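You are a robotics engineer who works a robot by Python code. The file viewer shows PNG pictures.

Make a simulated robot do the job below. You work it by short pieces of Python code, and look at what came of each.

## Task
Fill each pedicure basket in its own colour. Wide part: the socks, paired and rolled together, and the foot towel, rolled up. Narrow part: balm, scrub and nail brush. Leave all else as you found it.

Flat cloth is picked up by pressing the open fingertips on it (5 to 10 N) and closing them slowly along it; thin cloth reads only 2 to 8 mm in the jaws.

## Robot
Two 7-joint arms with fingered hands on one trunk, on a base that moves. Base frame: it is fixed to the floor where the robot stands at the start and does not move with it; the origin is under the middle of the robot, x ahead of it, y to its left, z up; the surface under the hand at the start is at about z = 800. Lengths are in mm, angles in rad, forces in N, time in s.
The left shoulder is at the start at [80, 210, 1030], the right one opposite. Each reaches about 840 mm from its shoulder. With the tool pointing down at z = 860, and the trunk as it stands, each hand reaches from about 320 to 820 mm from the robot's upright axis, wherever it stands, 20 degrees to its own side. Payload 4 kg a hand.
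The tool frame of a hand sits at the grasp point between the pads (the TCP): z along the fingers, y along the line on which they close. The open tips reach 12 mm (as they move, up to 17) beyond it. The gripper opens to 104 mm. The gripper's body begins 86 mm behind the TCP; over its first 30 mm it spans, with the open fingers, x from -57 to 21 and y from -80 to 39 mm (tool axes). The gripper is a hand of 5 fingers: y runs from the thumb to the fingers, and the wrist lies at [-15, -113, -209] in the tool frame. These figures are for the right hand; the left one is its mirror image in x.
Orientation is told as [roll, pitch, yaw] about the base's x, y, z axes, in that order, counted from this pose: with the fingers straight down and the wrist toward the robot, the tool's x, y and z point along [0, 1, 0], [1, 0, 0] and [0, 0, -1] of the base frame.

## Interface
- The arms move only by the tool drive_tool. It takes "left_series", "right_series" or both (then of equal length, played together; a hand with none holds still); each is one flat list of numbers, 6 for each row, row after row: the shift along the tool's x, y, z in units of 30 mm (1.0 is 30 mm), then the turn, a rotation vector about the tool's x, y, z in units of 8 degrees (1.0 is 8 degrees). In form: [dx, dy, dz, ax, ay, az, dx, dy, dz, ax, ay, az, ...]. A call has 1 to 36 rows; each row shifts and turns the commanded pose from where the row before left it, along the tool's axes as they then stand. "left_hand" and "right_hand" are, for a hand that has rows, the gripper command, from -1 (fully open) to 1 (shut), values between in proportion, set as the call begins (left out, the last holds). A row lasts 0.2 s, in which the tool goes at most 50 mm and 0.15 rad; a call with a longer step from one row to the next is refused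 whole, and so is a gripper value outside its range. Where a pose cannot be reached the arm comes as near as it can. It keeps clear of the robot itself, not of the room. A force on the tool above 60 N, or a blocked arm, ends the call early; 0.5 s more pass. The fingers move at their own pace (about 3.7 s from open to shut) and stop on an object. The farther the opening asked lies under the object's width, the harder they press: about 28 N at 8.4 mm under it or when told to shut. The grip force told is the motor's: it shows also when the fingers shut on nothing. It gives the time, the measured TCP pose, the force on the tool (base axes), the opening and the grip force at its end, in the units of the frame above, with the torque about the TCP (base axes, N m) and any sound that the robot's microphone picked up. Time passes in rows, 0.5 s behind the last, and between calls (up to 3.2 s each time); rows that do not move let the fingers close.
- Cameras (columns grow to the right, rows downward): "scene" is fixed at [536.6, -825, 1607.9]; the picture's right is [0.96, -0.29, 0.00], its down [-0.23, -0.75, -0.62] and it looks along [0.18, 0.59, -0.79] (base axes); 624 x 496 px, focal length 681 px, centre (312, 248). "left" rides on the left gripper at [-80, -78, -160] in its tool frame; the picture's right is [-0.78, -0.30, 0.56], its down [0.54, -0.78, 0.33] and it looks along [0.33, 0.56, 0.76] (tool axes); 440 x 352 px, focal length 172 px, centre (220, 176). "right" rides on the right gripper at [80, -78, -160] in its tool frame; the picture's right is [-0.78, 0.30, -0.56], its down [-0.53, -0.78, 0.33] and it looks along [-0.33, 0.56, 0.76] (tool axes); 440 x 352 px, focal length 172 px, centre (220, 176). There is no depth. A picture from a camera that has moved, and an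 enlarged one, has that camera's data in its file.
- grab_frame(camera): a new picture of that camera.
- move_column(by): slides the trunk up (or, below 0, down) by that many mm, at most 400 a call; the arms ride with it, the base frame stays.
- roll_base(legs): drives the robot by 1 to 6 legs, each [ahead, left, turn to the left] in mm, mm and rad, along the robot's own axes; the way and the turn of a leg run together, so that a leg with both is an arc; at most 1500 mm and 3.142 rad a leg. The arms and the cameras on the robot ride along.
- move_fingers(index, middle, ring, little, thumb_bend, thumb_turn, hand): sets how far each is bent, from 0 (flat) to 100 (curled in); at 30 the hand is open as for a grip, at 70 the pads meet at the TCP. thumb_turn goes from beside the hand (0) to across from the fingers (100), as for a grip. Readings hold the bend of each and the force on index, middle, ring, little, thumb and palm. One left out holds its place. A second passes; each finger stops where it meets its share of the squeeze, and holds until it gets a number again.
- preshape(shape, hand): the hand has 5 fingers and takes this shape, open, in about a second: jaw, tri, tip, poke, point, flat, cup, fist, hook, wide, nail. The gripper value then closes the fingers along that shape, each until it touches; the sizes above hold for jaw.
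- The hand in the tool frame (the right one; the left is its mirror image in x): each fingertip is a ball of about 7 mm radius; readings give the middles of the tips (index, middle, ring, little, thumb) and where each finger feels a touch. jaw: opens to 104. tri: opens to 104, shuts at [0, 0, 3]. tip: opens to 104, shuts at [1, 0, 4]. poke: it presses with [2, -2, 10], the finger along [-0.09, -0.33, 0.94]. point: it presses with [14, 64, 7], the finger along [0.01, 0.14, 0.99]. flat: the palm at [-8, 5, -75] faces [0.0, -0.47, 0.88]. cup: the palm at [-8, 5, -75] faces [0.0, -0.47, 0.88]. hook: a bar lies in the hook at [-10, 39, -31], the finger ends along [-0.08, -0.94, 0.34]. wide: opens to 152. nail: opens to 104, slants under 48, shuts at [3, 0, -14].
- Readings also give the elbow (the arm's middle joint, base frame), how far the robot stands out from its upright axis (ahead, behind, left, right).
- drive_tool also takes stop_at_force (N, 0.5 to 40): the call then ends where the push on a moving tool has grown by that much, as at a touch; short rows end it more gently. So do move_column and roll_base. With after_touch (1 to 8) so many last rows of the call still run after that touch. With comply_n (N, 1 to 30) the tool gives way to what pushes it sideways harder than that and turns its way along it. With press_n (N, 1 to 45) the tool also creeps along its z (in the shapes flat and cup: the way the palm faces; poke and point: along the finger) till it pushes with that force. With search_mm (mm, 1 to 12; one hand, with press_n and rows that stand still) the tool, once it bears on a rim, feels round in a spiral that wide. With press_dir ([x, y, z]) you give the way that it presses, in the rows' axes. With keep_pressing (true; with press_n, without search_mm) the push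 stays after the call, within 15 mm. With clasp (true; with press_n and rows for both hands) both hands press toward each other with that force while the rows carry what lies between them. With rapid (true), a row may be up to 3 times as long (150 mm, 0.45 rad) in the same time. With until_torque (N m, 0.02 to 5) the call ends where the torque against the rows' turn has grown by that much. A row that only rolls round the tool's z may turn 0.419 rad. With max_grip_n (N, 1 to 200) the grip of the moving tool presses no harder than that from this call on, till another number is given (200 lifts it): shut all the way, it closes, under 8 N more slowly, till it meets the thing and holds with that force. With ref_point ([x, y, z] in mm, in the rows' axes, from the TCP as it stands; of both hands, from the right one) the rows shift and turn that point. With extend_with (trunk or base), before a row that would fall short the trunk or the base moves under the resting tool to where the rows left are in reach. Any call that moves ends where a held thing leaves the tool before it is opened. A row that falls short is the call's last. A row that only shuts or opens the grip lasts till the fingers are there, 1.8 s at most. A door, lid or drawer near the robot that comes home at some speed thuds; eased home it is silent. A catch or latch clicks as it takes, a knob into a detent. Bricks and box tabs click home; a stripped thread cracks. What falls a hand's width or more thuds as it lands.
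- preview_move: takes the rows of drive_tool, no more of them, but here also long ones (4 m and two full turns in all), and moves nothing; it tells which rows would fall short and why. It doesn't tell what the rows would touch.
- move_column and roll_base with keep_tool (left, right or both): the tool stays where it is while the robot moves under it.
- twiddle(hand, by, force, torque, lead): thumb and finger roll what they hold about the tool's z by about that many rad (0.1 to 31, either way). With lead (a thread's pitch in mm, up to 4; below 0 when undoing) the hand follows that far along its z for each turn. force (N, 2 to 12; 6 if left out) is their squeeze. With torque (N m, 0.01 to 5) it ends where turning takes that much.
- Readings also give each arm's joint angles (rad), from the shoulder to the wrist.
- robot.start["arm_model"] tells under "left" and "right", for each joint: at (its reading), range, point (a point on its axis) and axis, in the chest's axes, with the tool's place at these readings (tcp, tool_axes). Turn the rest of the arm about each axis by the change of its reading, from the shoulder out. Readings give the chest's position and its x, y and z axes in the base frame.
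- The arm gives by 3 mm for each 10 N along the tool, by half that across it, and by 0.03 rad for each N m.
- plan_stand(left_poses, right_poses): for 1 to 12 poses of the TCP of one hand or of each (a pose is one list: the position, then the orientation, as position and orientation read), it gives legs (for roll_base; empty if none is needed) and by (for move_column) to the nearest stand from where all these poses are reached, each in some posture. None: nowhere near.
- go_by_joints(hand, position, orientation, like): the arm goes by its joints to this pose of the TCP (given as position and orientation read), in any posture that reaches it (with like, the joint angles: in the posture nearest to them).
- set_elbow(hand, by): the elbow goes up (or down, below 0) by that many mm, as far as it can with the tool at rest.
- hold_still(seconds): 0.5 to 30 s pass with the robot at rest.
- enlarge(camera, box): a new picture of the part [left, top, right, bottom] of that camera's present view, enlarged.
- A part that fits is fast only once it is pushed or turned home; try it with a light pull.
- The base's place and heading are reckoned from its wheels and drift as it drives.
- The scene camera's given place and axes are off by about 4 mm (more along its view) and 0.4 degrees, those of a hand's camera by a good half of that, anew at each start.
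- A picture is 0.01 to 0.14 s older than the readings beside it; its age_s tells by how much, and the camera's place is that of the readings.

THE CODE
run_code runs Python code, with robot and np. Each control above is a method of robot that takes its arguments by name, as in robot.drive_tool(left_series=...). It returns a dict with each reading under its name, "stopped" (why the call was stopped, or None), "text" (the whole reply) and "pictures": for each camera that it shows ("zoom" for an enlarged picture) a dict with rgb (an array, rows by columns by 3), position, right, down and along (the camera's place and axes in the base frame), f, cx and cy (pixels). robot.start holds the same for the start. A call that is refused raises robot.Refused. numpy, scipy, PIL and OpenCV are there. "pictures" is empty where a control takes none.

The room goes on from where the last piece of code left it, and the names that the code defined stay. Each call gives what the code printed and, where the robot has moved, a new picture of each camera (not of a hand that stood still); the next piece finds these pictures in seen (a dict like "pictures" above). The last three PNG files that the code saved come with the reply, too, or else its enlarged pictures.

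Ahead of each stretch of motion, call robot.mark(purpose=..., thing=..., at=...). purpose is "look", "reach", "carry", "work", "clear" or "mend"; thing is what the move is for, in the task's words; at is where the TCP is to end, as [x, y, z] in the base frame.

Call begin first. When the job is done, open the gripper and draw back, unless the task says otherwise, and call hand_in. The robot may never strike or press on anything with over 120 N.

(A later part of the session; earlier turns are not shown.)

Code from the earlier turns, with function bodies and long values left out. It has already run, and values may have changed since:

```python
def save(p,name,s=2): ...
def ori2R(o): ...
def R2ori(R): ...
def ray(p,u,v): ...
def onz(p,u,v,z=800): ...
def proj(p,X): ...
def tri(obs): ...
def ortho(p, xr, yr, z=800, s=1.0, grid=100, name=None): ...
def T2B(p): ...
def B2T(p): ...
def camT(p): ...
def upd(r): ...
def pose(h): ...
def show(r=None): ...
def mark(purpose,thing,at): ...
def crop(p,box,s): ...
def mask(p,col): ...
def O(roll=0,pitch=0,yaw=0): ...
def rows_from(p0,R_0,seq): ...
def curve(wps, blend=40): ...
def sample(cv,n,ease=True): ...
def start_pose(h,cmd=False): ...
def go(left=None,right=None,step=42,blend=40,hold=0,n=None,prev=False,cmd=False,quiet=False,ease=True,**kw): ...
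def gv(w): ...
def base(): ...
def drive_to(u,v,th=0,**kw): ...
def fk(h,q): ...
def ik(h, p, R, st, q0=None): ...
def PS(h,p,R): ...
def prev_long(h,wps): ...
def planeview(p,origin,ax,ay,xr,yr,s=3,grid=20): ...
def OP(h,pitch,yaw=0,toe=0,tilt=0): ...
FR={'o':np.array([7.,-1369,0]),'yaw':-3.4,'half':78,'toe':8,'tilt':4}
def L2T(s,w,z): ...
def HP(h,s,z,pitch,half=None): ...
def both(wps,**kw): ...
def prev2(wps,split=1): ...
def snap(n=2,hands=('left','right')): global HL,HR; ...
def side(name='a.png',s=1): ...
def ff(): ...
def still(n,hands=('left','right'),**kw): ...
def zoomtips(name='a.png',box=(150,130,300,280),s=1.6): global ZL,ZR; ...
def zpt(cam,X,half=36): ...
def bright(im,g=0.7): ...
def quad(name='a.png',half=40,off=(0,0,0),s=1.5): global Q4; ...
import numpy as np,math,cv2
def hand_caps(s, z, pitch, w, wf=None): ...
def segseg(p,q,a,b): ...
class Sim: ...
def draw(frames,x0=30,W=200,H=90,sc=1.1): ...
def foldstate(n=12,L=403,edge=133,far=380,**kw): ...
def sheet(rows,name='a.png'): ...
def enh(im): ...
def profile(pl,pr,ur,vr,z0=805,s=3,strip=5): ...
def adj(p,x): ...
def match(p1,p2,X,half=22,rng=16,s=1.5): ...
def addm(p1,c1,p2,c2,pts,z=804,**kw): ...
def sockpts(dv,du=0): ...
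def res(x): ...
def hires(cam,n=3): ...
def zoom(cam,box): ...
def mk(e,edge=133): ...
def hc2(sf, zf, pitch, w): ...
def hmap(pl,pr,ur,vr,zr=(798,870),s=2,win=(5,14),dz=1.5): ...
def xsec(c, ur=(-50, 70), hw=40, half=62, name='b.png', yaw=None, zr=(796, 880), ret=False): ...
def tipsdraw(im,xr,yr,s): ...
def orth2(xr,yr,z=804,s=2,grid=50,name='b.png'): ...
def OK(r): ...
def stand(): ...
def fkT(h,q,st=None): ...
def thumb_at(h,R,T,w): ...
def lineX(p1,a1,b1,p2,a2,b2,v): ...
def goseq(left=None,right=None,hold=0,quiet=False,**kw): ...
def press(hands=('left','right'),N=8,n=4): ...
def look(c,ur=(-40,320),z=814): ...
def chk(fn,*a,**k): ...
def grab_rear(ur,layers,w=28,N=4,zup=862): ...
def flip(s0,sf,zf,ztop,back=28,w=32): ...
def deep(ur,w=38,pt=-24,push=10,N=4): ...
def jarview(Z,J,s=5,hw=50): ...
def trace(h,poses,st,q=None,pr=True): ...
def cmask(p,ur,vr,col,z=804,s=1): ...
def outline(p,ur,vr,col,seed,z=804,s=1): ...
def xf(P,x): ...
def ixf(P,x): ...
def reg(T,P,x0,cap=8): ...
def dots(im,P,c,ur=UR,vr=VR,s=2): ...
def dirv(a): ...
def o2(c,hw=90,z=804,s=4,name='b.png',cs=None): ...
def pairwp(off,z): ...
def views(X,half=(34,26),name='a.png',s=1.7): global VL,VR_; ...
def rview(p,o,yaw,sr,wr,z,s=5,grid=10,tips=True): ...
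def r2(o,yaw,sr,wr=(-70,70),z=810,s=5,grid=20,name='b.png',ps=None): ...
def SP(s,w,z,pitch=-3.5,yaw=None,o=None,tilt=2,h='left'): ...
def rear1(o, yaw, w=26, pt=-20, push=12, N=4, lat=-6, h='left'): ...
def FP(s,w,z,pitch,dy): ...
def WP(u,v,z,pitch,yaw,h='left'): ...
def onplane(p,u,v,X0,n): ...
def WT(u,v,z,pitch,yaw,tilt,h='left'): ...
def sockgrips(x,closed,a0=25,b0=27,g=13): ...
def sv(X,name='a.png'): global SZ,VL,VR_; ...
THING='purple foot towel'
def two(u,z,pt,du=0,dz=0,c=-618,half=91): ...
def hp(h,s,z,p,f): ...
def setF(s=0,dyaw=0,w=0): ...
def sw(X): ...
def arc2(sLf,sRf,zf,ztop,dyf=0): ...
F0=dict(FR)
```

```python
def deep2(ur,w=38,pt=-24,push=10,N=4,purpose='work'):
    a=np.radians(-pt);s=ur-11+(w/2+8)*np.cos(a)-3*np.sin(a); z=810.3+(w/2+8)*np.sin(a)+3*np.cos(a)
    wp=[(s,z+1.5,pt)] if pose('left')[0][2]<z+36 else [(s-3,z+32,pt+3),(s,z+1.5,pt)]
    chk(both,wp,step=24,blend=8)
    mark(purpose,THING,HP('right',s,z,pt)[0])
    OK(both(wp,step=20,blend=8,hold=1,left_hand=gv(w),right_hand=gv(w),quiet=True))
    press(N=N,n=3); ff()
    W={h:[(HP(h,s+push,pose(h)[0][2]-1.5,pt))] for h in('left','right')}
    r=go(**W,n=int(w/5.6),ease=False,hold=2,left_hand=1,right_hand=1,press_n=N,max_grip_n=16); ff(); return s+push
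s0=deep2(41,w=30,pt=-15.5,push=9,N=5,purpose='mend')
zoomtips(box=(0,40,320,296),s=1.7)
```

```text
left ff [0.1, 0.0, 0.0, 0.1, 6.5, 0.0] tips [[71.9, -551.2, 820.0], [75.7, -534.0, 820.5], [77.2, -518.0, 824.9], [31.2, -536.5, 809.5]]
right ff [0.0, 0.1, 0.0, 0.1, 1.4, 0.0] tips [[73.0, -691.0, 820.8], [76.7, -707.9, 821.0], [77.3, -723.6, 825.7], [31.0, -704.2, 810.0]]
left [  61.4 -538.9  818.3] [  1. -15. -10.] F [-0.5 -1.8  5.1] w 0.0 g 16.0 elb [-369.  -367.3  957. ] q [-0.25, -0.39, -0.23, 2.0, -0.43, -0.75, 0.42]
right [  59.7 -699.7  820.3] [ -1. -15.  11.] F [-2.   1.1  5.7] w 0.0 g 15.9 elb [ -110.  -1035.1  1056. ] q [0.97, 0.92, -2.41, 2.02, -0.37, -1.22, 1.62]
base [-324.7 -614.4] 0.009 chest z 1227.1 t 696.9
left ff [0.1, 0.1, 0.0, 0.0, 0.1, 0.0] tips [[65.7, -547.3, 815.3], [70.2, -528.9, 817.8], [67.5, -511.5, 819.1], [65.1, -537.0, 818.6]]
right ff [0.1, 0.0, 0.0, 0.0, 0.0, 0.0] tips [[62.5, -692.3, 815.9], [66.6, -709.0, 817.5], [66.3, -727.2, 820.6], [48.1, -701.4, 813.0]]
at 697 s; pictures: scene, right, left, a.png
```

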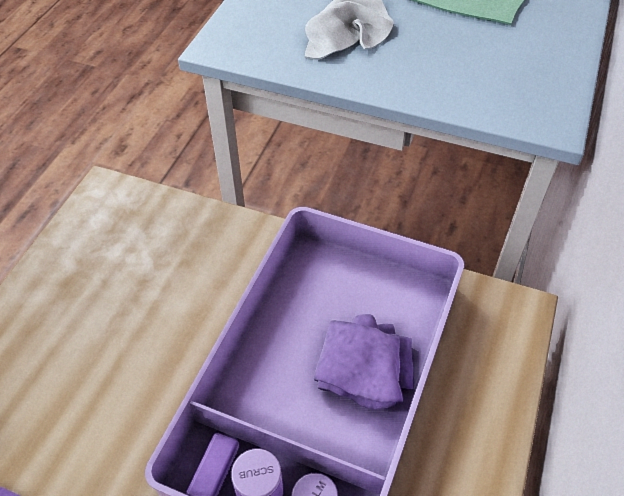

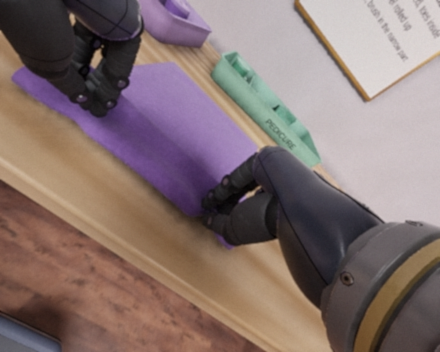

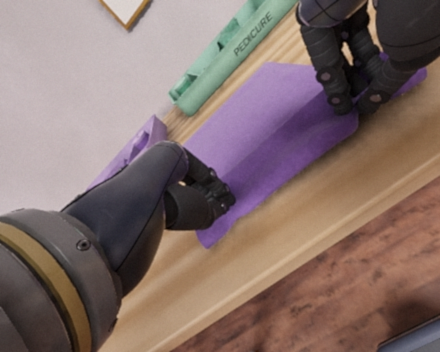

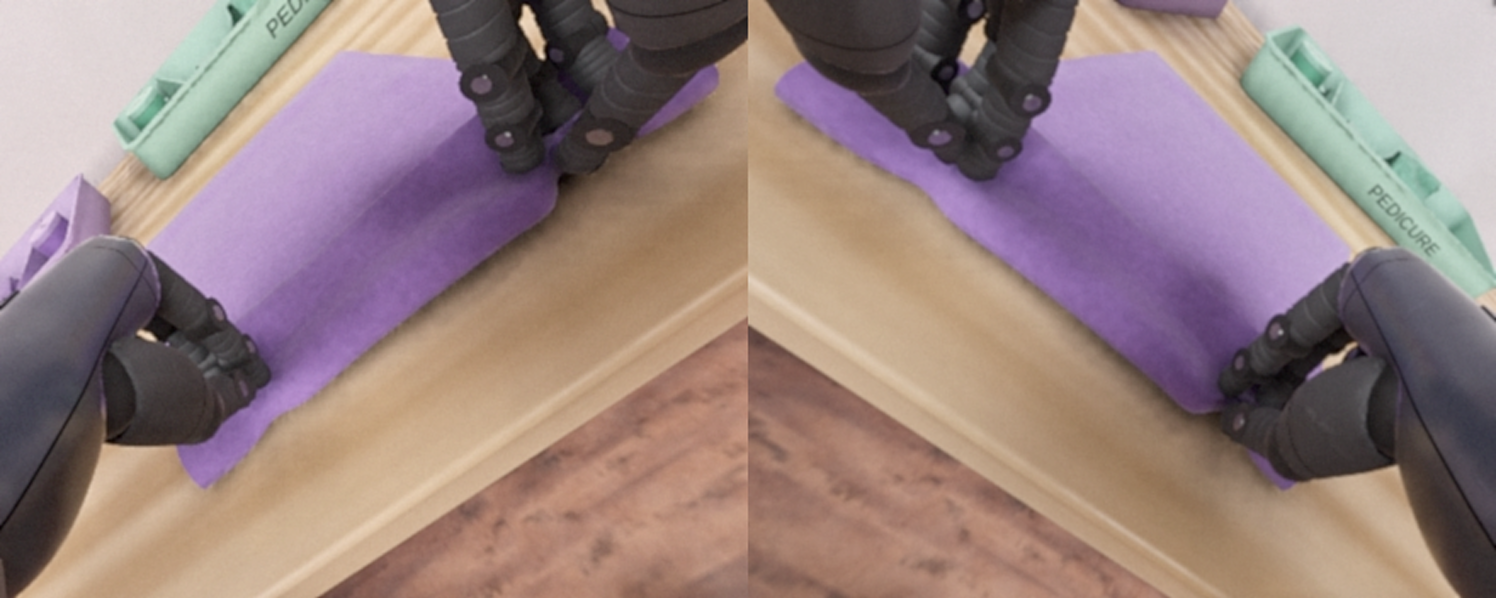

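```python
mark('mend',THING,HP('left',48,840,-23)[0])
r=go(left=[HP('left',58,830,-17)],n=1,quiet=True)
r=go(left=[HP('left',47,840,-24)],n=3,hold=2,ease=False,left_hand=gv(28))
X=L2T(60,80,810); views(X,half=(46,46),s=1.8)
r2(F0['o'],0,(0,130),wr=(10,150),z=807,s=5,ps=(VL,VR_))
```

```text
left [  47.3 -539.5  840.1] [  2. -23. -11.] F [-0.9 -0.2  0.1] w 25.4 g 0.1 elb [-406.6 -365.4  979. ] q [-0.2, -0.53, -0.31, 2.05, -0.69, -0.56, 0.58]
right [  59.7 -699.8  820.8] [ -1. -15.  11.] F [-2.3  1.1  6.4] w 0.0 g 16.3 elb [ -110.8 -1035.7  1057. ] q [0.97, 0.92, -2.41, 2.02, -0.37, -1.22, 1.62]
base [-324.7 -614.4] 0.009 chest z 1227.1 t 699.1
at 699 s; pictures: scene, left, a.png, b.png
```

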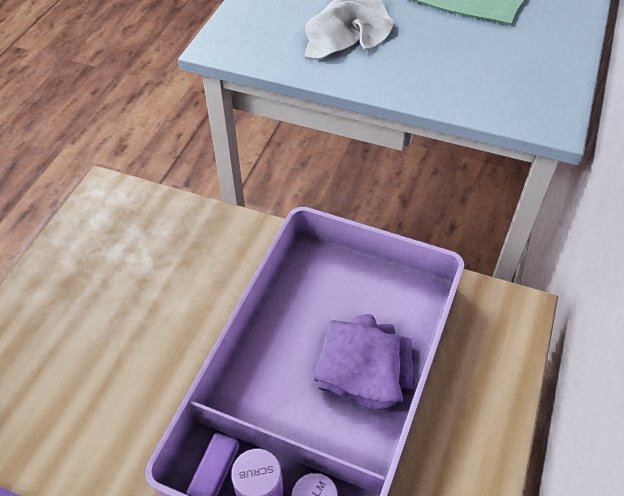

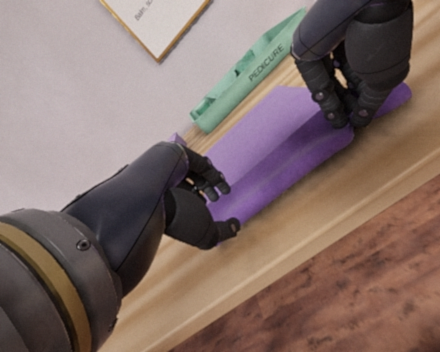

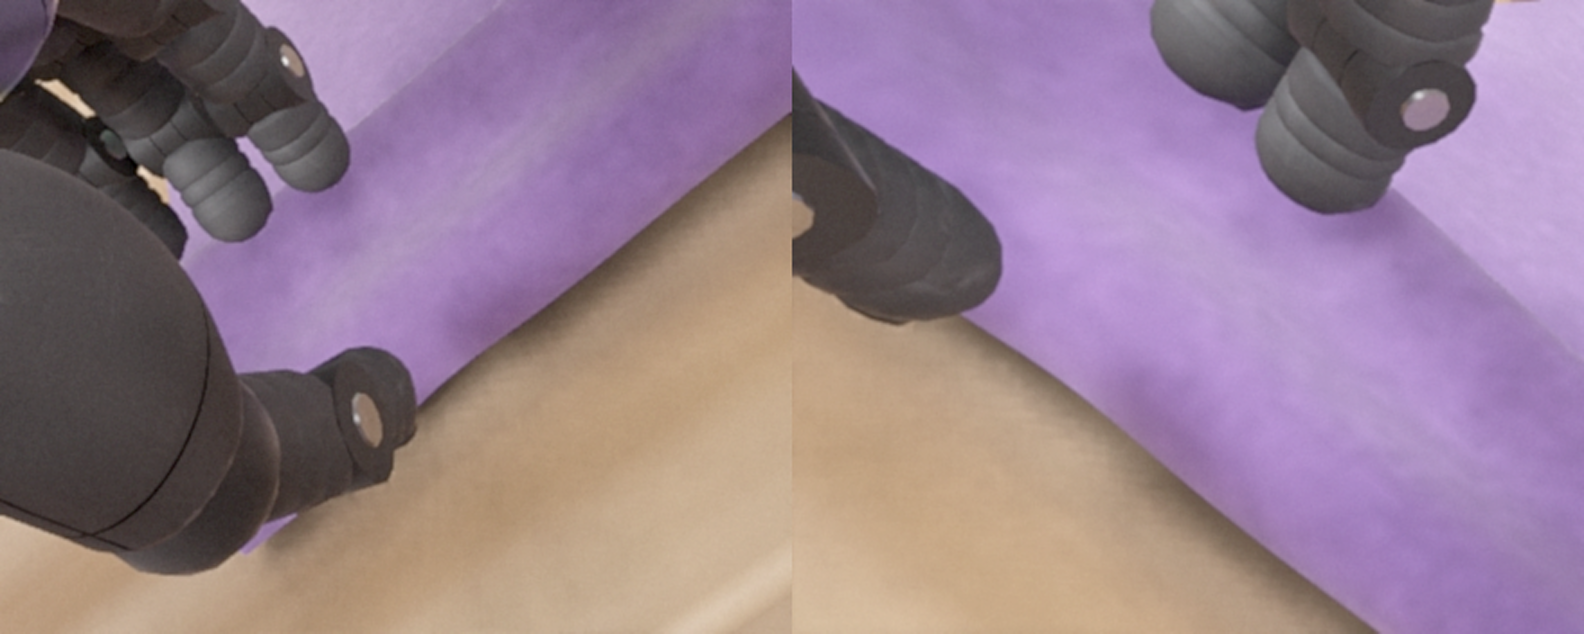

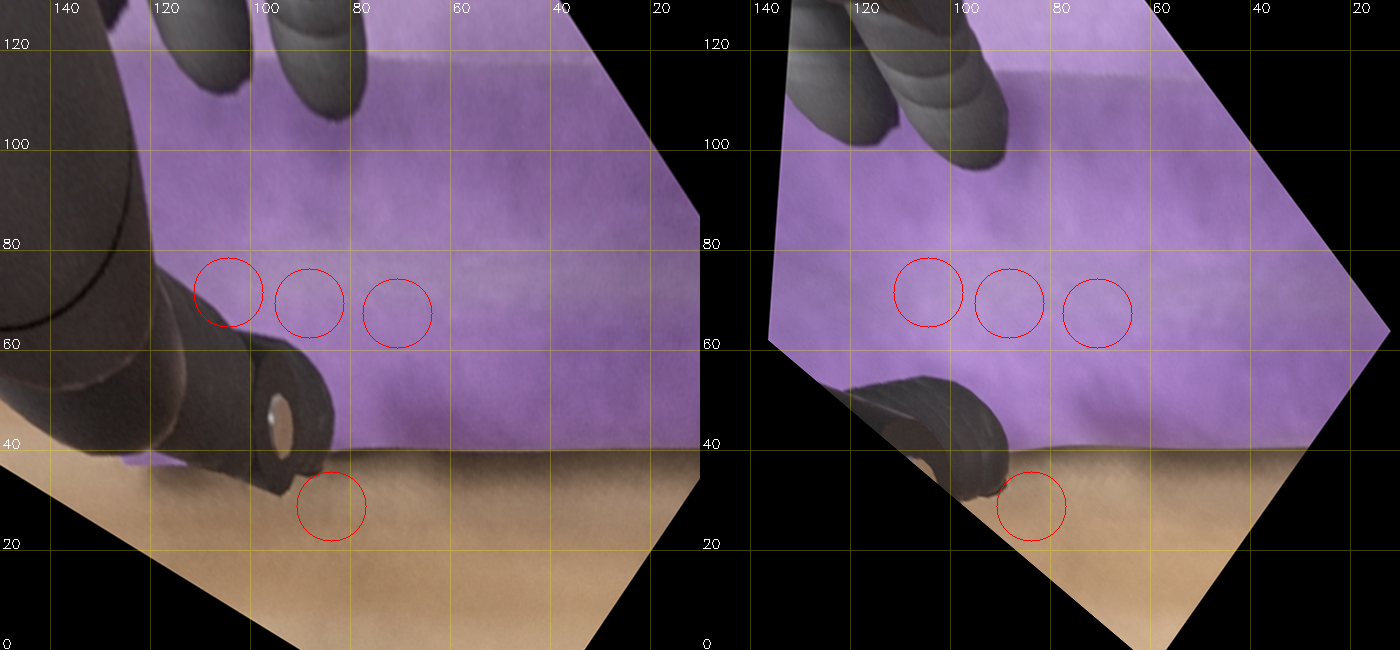

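```python
OK(go(left=[HP('left',46,823,-24)],step=10,hold=1,left_hand=gv(30),quiet=True))
press(('left',),N=6,n=3); ff(); z0=pose('left')[0][2]
r=go(left=[HP('left',60,z0-3.5,-24)],n=5,ease=False,hold=2,left_hand=1,press_n=7,max_grip_n=16); ff()
zoomtips(box=(0,40,320,296),s=1.7)
```

```text
left ff [0.0, 0.1, 0.1, 0.0, 4.7, 0.1] tips [[67.8, -550.1, 825.7], [70.0, -533.6, 826.9], [72.4, -517.2, 831.2], [27.8, -536.4, 810.1]]
right ff [0.0, 0.1, 0.1, 0.0, 0.0, 0.0] tips [[60.7, -688.2, 818.0], [65.9, -710.8, 818.6], [64.7, -727.4, 820.7], [49.8, -700.8, 813.6]]
left [  60.4 -540.1  819.6] [  3. -24. -11.] F [-2.5  0.   7.7] w 0.0 g 15.8 elb [-396.  -371.2  972. ] q [-0.18, -0.49, -0.3, 1.96, -0.7, -0.51, 0.6]
right [  59.3 -699.8  820.9] [ -1. -15.  11.] F [-2.   1.6  6.2] w 0.0 g 15.9 elb [ -110.  -1035.1  1057. ] q [0.97, 0.92, -2.41, 2.02, -0.37, -1.22, 1.62]
base [-324.7 -614.5] 0.009 chest z 1227.1 t 702.9
left ff [0.0, 0.0, 0.0, 0.0, 0.0, 0.0] tips [[62.2, -553.8, 816.8], [65.5, -531.1, 817.3], [65.5, -512.2, 820.1], [53.6, -542.5, 812.5]]
right ff [0.0, 0.0, 0.1, 0.0, 0.0, 0.1] tips [[60.6, -688.2, 818.2], [65.8, -710.7, 818.7], [64.7, -727.3, 820.8], [49.7, -700.7, 813.7]]
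at 703 s; pictures: scene, left, a.png
```

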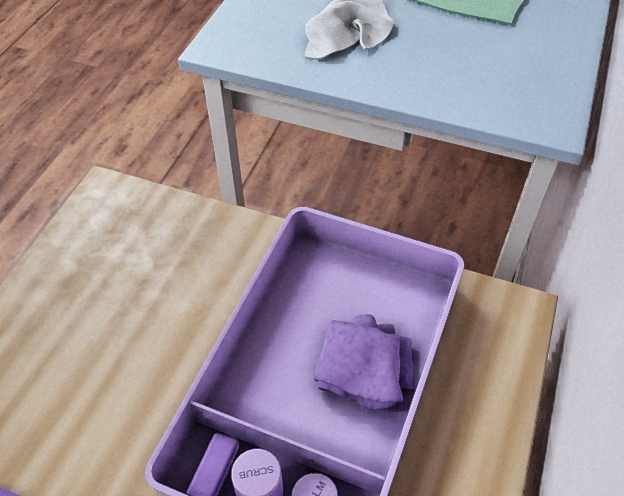

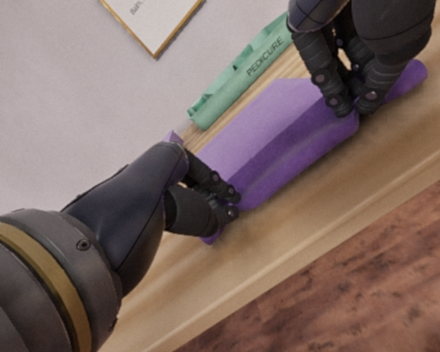

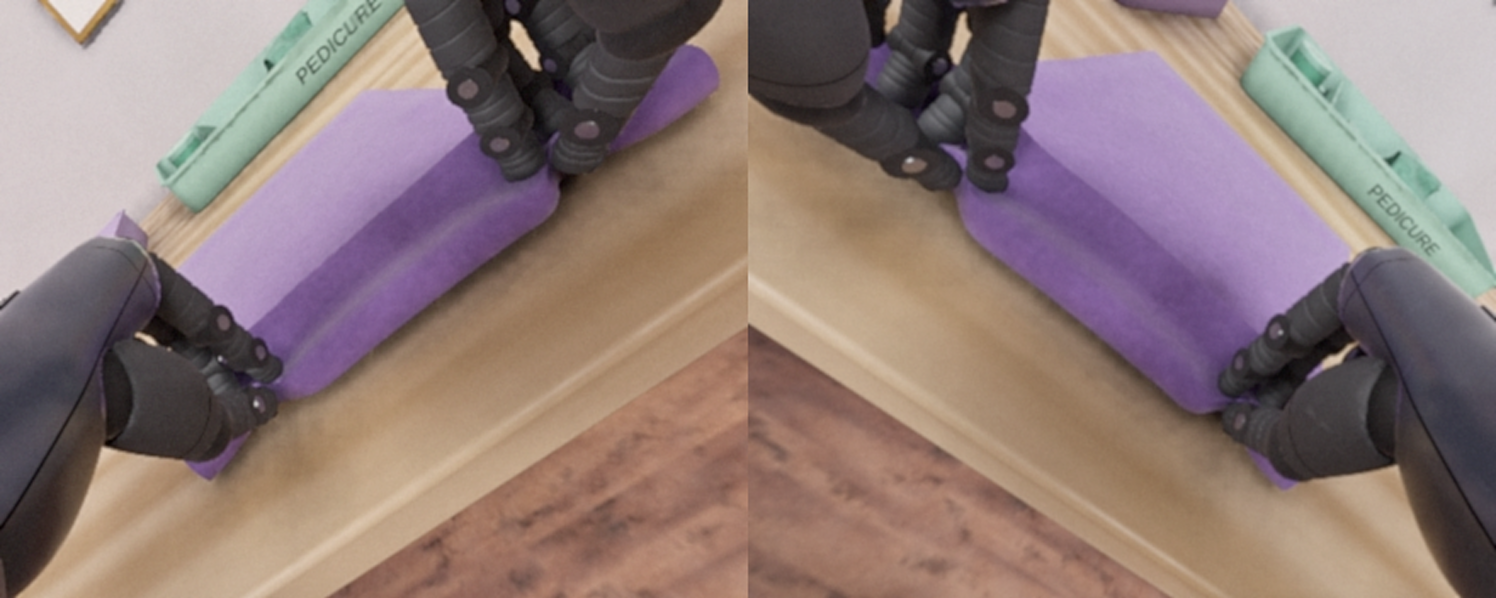

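```python
W=arc2(154,154,834,863)
chk(go,**W,step=18,blend=12)
mark('work',THING,W['right'][-1][0])
r=go(**W,step=18,blend=12,hold=1)
look(130,ur=(0,360))
```

```text
left [ 153.1 -540.4  830.1] [ -7.  24. -11.] F [-1.5 -3.   0.8] w 0.0 g 16.4 elb [-127.5 -421.6  949. ] q [-0.18, 0.46, -0.1, 1.45, 0.12, -1.67, 0.16]
right [ 154.6 -698.7  832.1] [ 7. 24. 11.] F [2.  3.2 2.7] w 0.0 g 16.3 elb [ -18.3 -994.1 1115. ] q [0.59, 1.18, -1.73, 1.47, 1.09, -1.15, 0.85]
base [-324.7 -614.4] 0.009 chest z 1226.8 t 707.2
at 707 s; pictures: scene, right, left, a.png, b.png, c.png
```

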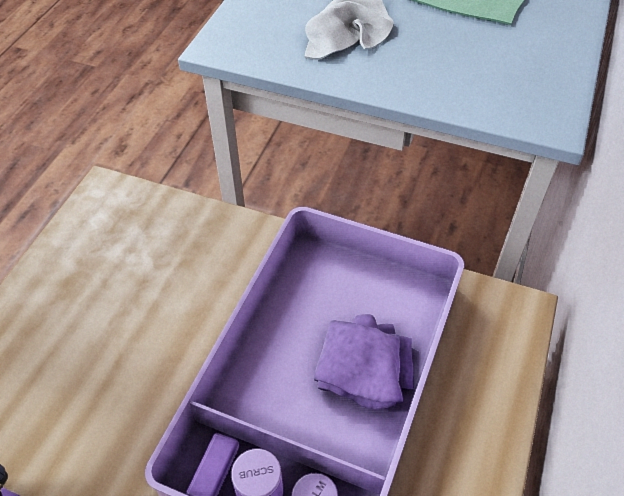

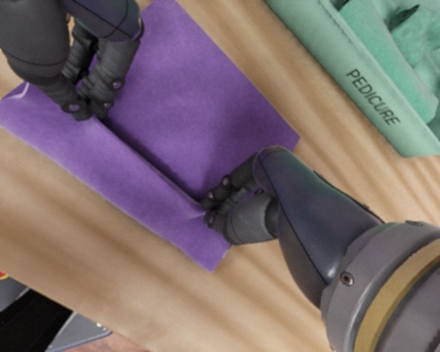

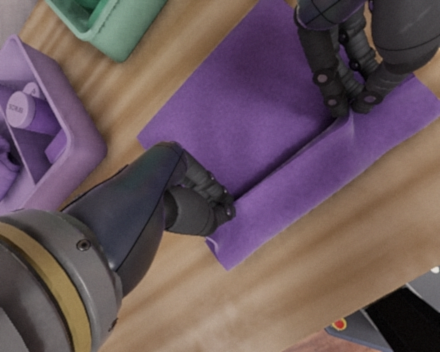

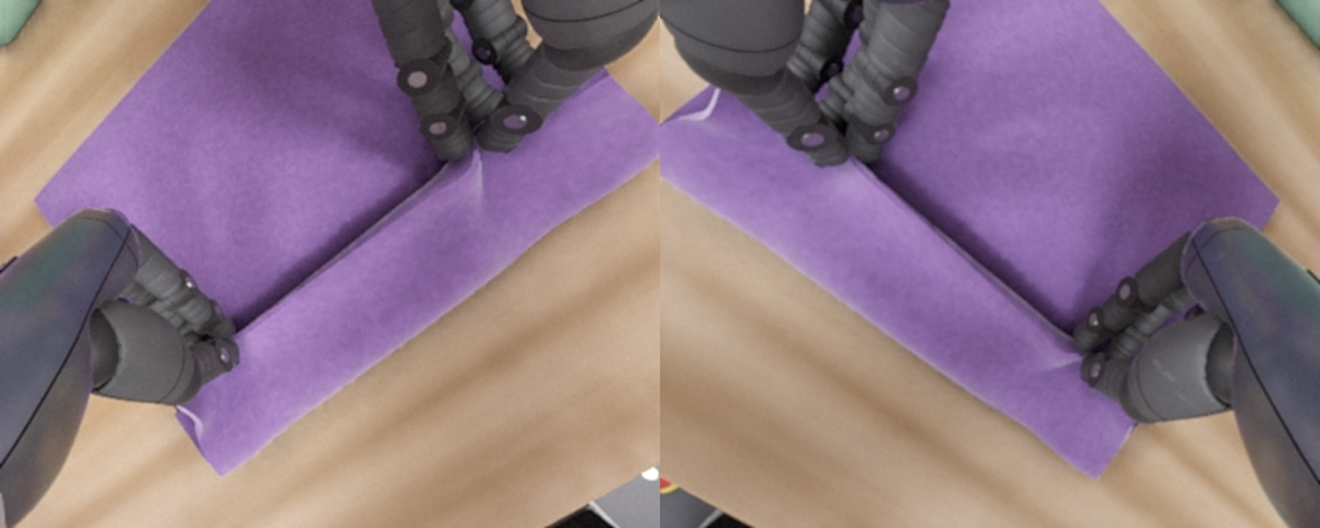

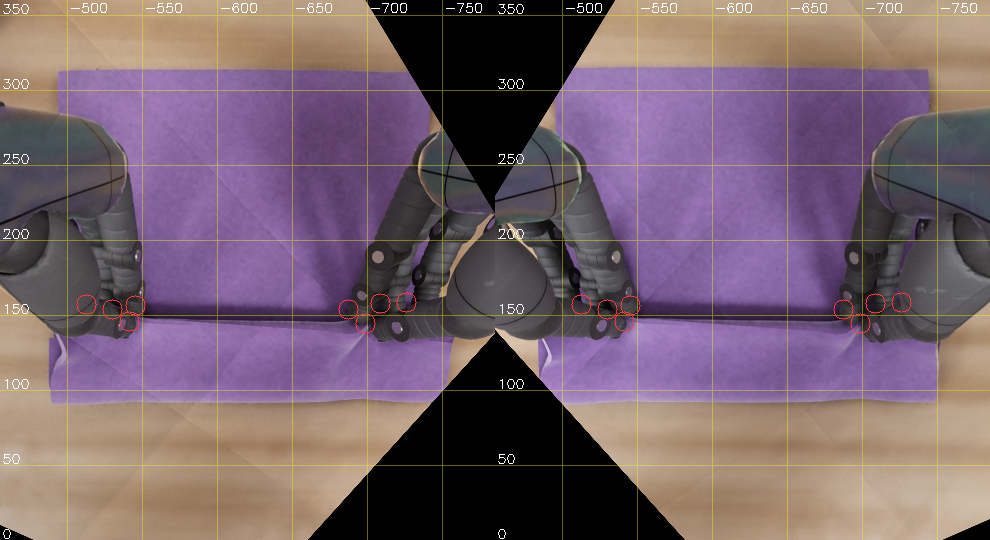

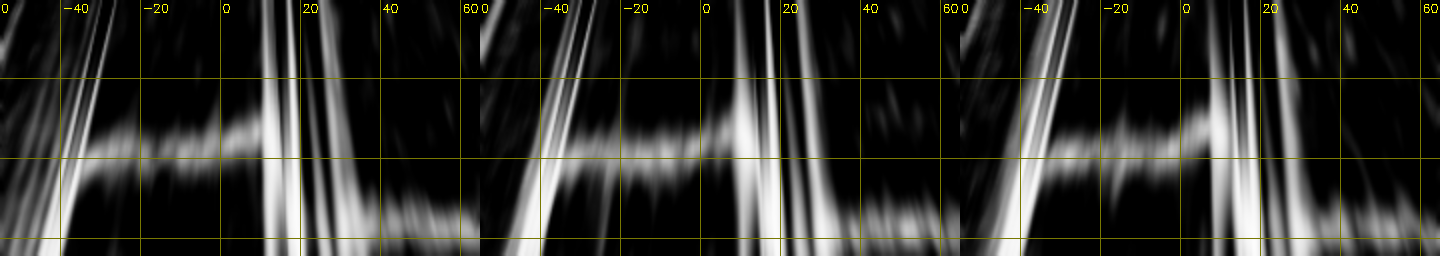

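```python
mark('clear',THING,HP('right',112,864,-12)[0])
r=both([(157,835,24)],n=1,hold=3,left_hand=gv(30),right_hand=gv(30),quiet=True)
r=both([(163,853,18),(112,866,-12)],step=22,blend=10,hold=1,left_hand=gv(34),right_hand=gv(34))
look(125,ur=(0,360))
```

```text
left [ 111.6 -539.6  865.5] [  0. -12. -10.] F [-0.5 -0.3 -0.5] w 31.7 g 0.0 elb [-293.4 -388.3  932. ] q [-0.23, -0.12, -0.19, 2.01, -0.22, -1.07, 0.25]
right [ 111.5 -700.2  866.3] [  0. -12.  10.] F [ 0.8  2.8 -0.7] w 33.8 g 0.0 elb [  -86.8 -1037.7  1081. ] q [0.89, 1.03, -2.09, 2.04, -0.0, -1.18, 1.43]
base [-324.7 -614.4] 0.009 chest z 1227.5 t 710.8
at 711 s; pictures: scene, right, left, a.png, b.png, c.png
```

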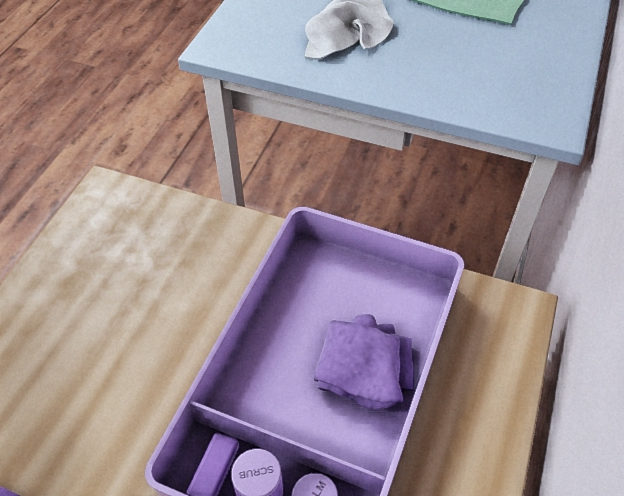

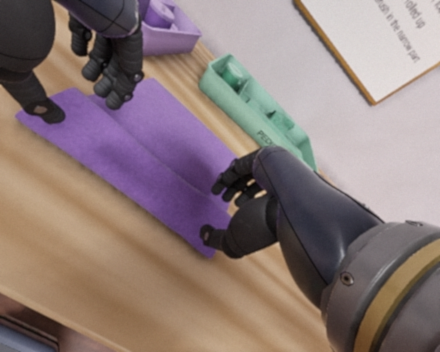

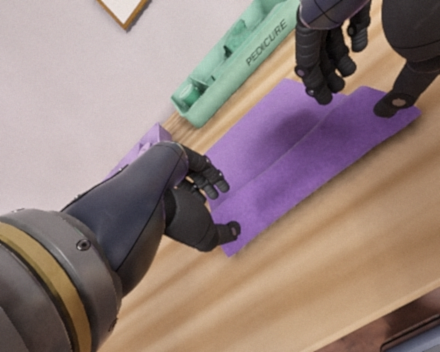

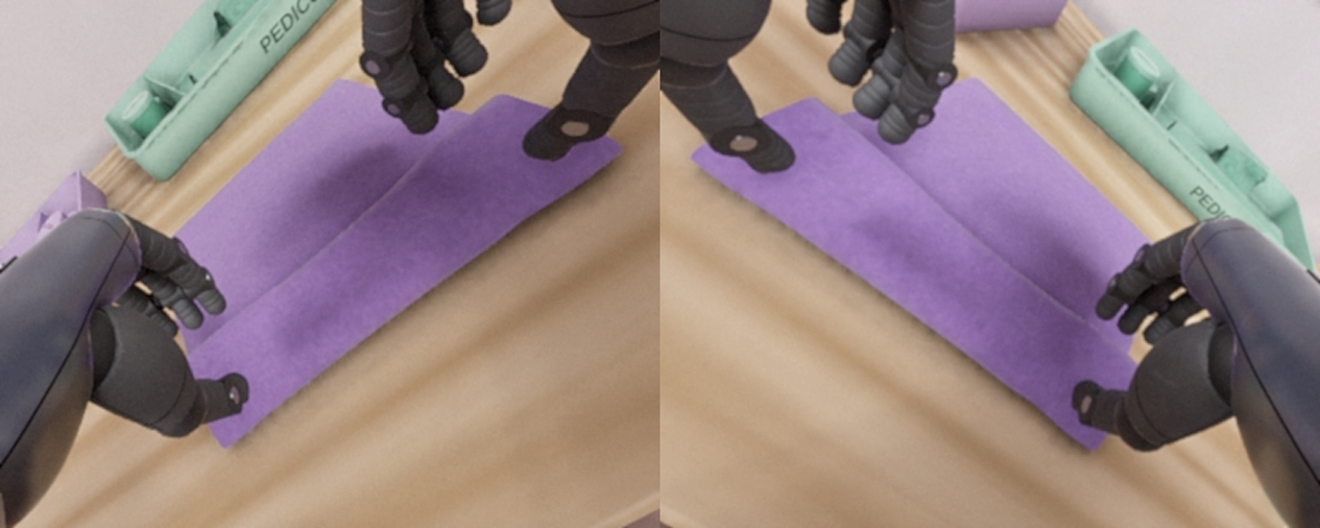

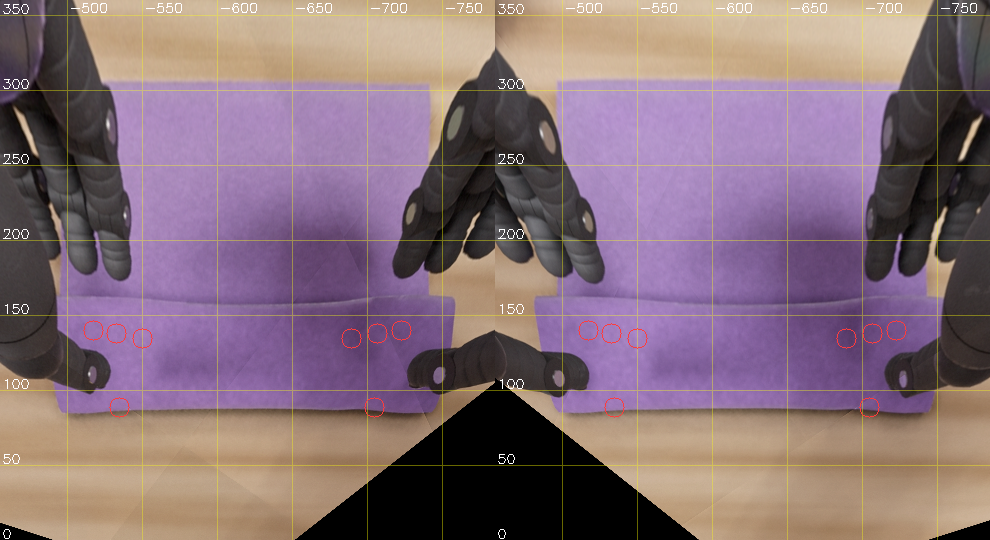

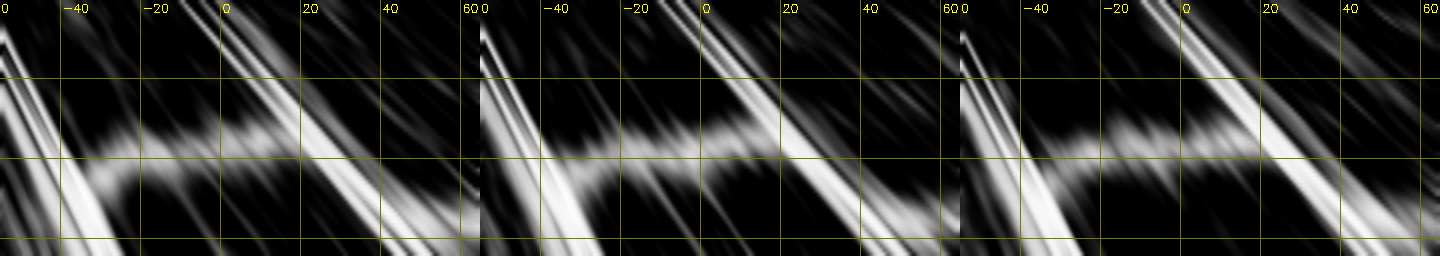

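```python
s0=deep2(88,w=35,pt=-23,push=11,N=5)
zoomtips(box=(0,40,320,296),s=1.7)
```

```text
left ff [0.0, 0.1, 0.0, 0.0, 3.8, 0.0] tips [[122.6, -551.2, 827.6], [126.6, -534.5, 828.6], [128.5, -518.2, 832.0], [78.0, -536.2, 808.9]]
right ff [0.0, 0.0, 0.1, 0.0, 3.0, 0.0] tips [[122.5, -689.9, 826.8], [125.6, -707.1, 828.4], [127.1, -722.8, 832.7], [78.9, -705.2, 809.9]]
left [ 110.6 -540.6  821.2] [  2. -23. -11.] F [-1.1 -2.5  6.1] w 0.0 g 16.3 elb [-345.4 -377.2  947. ] q [-0.22, -0.3, -0.22, 1.88, -0.47, -0.59, 0.44]
right [ 110.1 -699.1  821.5] [ -2. -23.  11.] F [-1.1  3.5  6. ] w 0.0 g 15.8 elb [ -113.4 -1028.9  1048. ] q [0.97, 0.88, -2.34, 1.89, -0.51, -1.12, 1.65]
base [-324.7 -614.4] 0.009 chest z 1227.6 t 716.5
left ff [0.0, 0.0, 0.0, 0.0, 0.0, 0.0] tips [[115.7, -547.8, 817.8], [118.9, -531.1, 818.7], [115.9, -513.0, 822.4], [99.8, -539.1, 813.0]]
right ff [0.0, 0.1, 0.0, 0.0, 0.0, 0.0] tips [[115.8, -693.4, 819.5], [119.1, -709.1, 819.8], [116.5, -726.7, 822.8], [99.1, -699.8, 813.7]]
at 717 s; pictures: scene, right, left, a.png
```

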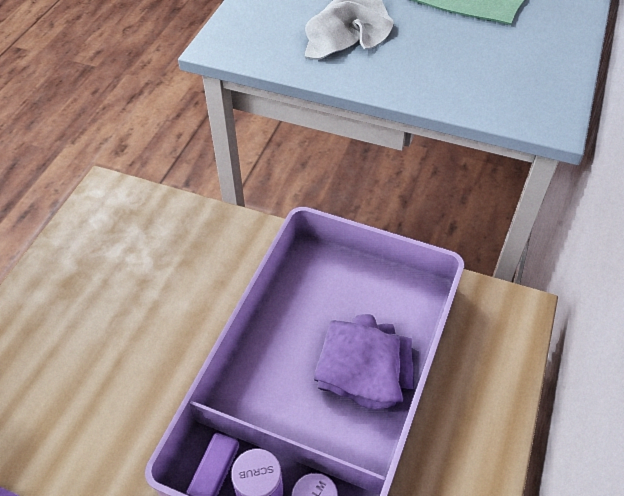

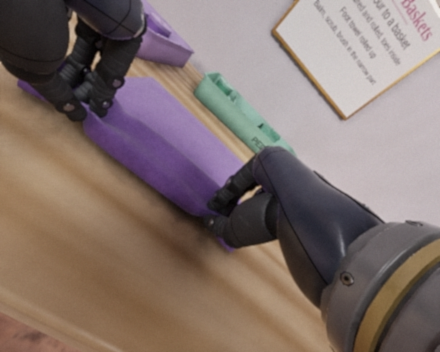

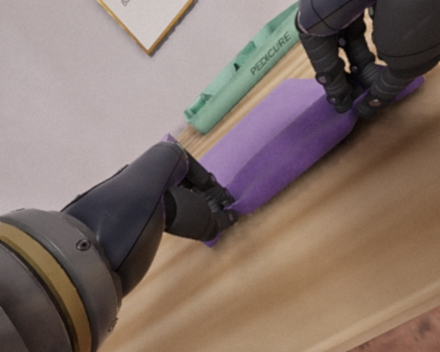

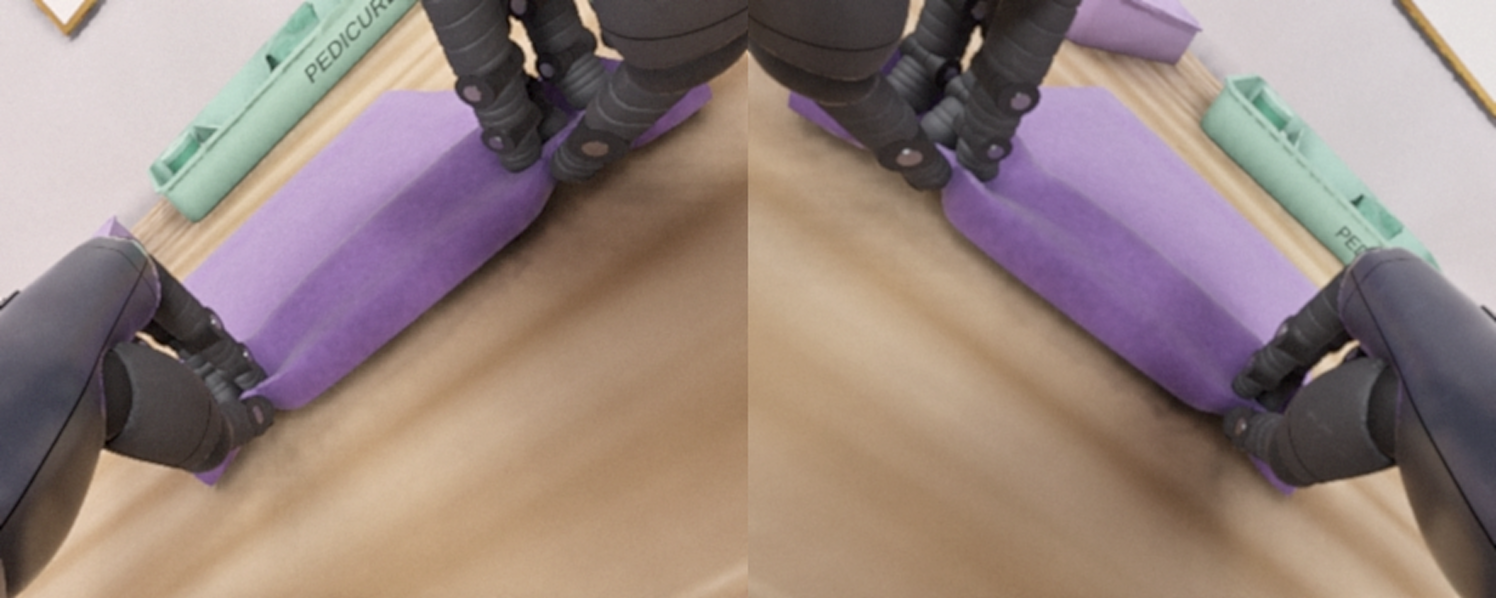

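```python
W=arc2(204,204,839,866)
chk(go,**W,step=18,blend=12)
mark('work',THING,W['right'][-1][0])
r=go(**W,step=18,blend=12,hold=1)
look(178,ur=(40,360))
```

```text
left [ 204.3 -539.3  835.8] [ -6.  24. -11.] F [-1.3 -3.3  0.6] w 0.0 g 16.1 elb [ -85.5 -427.7  970. ] q [-0.17, 0.62, -0.08, 1.23, 0.12, -1.61, 0.13]
right [ 204.7 -700.1  836.2] [ 6. 24. 11.] F [-0.4  3.5  2.8] w 0.0 g 16.0 elb [   3.5 -971.5 1129. ] q [0.48, 1.23, -1.69, 1.25, 1.21, -1.12, 0.72]
base [-324.7 -614.4] 0.009 chest z 1226.3 t 720.6
at 721 s; pictures: scene, right, left, a.png, b.png, c.png
```

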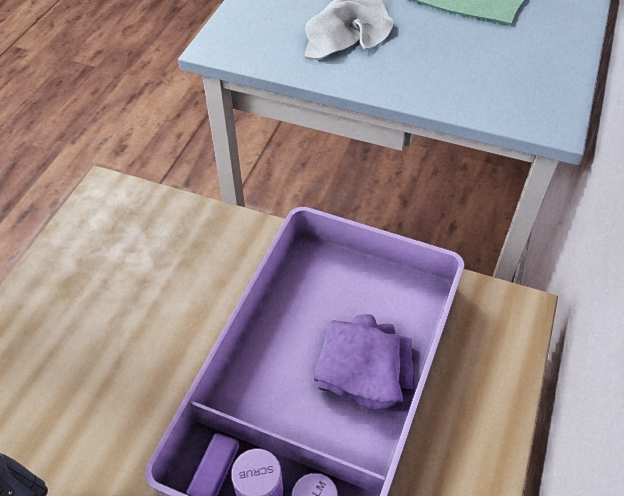

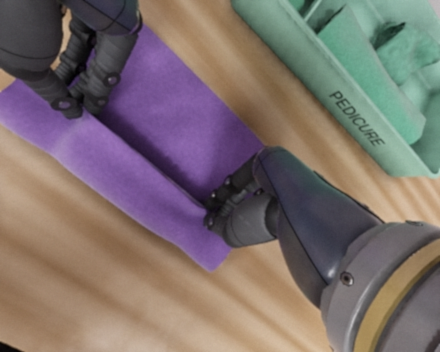

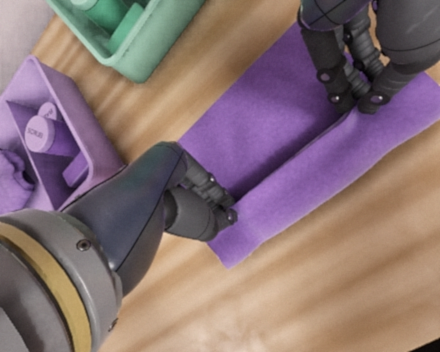

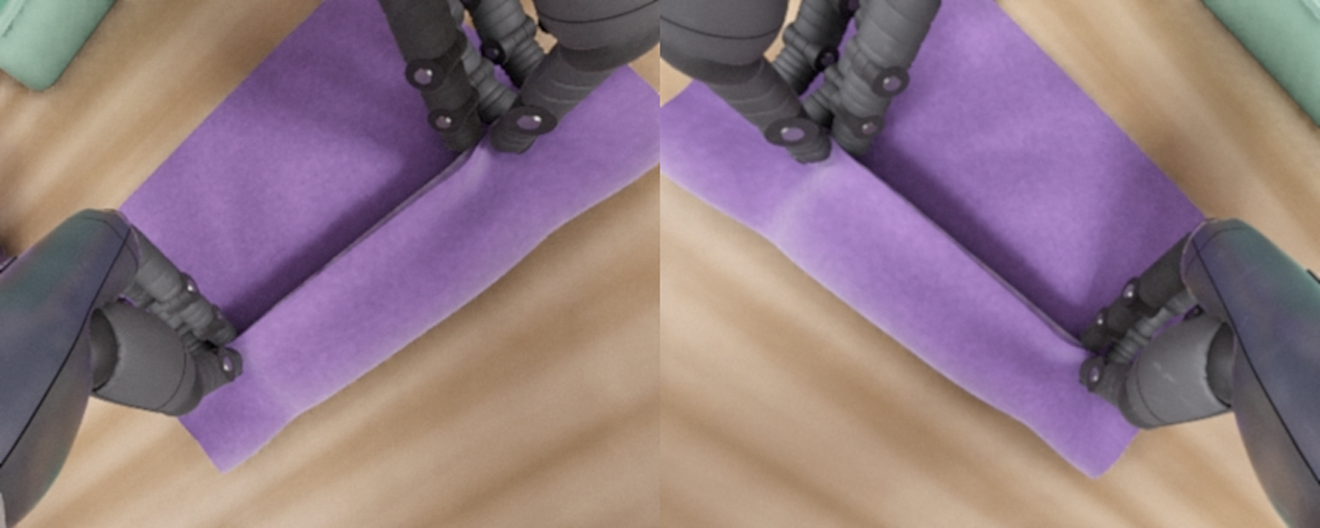

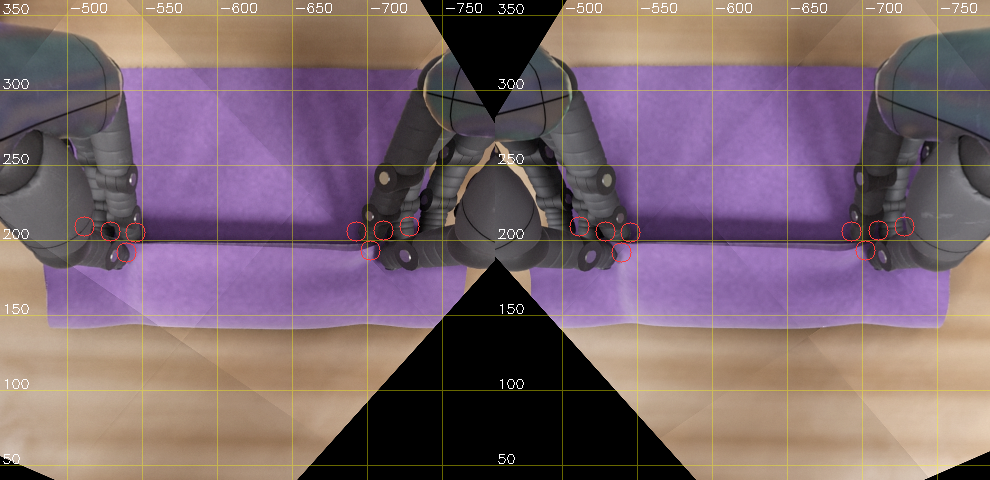

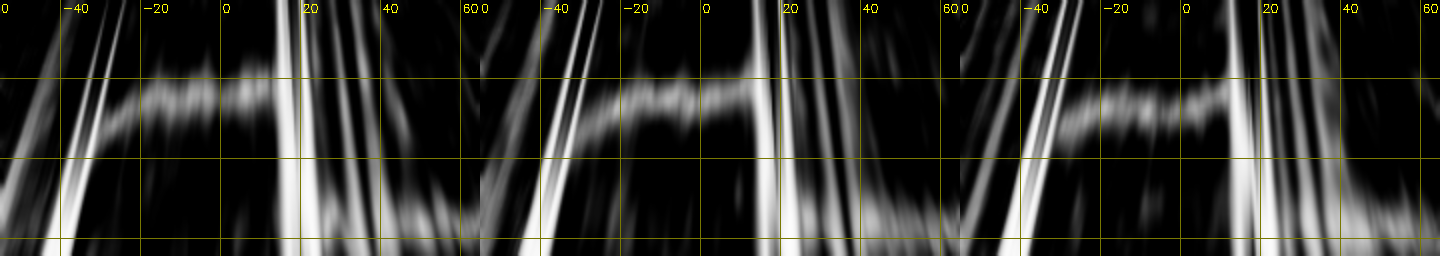

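```python
OK(both([(210,835,24)],n=2,ease=False,quiet=True))
mark('clear',THING,HP('right',165,872,-14)[0])
r=both([(213,837,24)],n=1,hold=3,left_hand=gv(30),right_hand=gv(30),quiet=True)
r=both([(222,857,18),(168,874,-14)],step=22,blend=10,hold=1,left_hand=gv(38),right_hand=gv(38))
look(180,ur=(40,360))
```

```text
left [ 167.7 -539.2  874.8] [  1. -14. -10.] F [-1.3  0.1 -0.2] w 36.6 g 0.1 elb [-245.  -399.6  927. ] q [-0.2, 0.05, -0.17, 1.88, -0.16, -1.06, 0.19]
right [ 167.2 -700.3  874.5] [ -1. -14.  11.] F [0.3 0.9 1.1] w 37.0 g 0.0 elb [  -66.4 -1030.   1094. ] q [0.81, 1.08, -1.98, 1.9, 0.08, -1.08, 1.38]
base [-324.7 -614.4] 0.009 chest z 1227.6 t 725.5
at 726 s; pictures: scene, right, left, a.png, b.png, c.png
```

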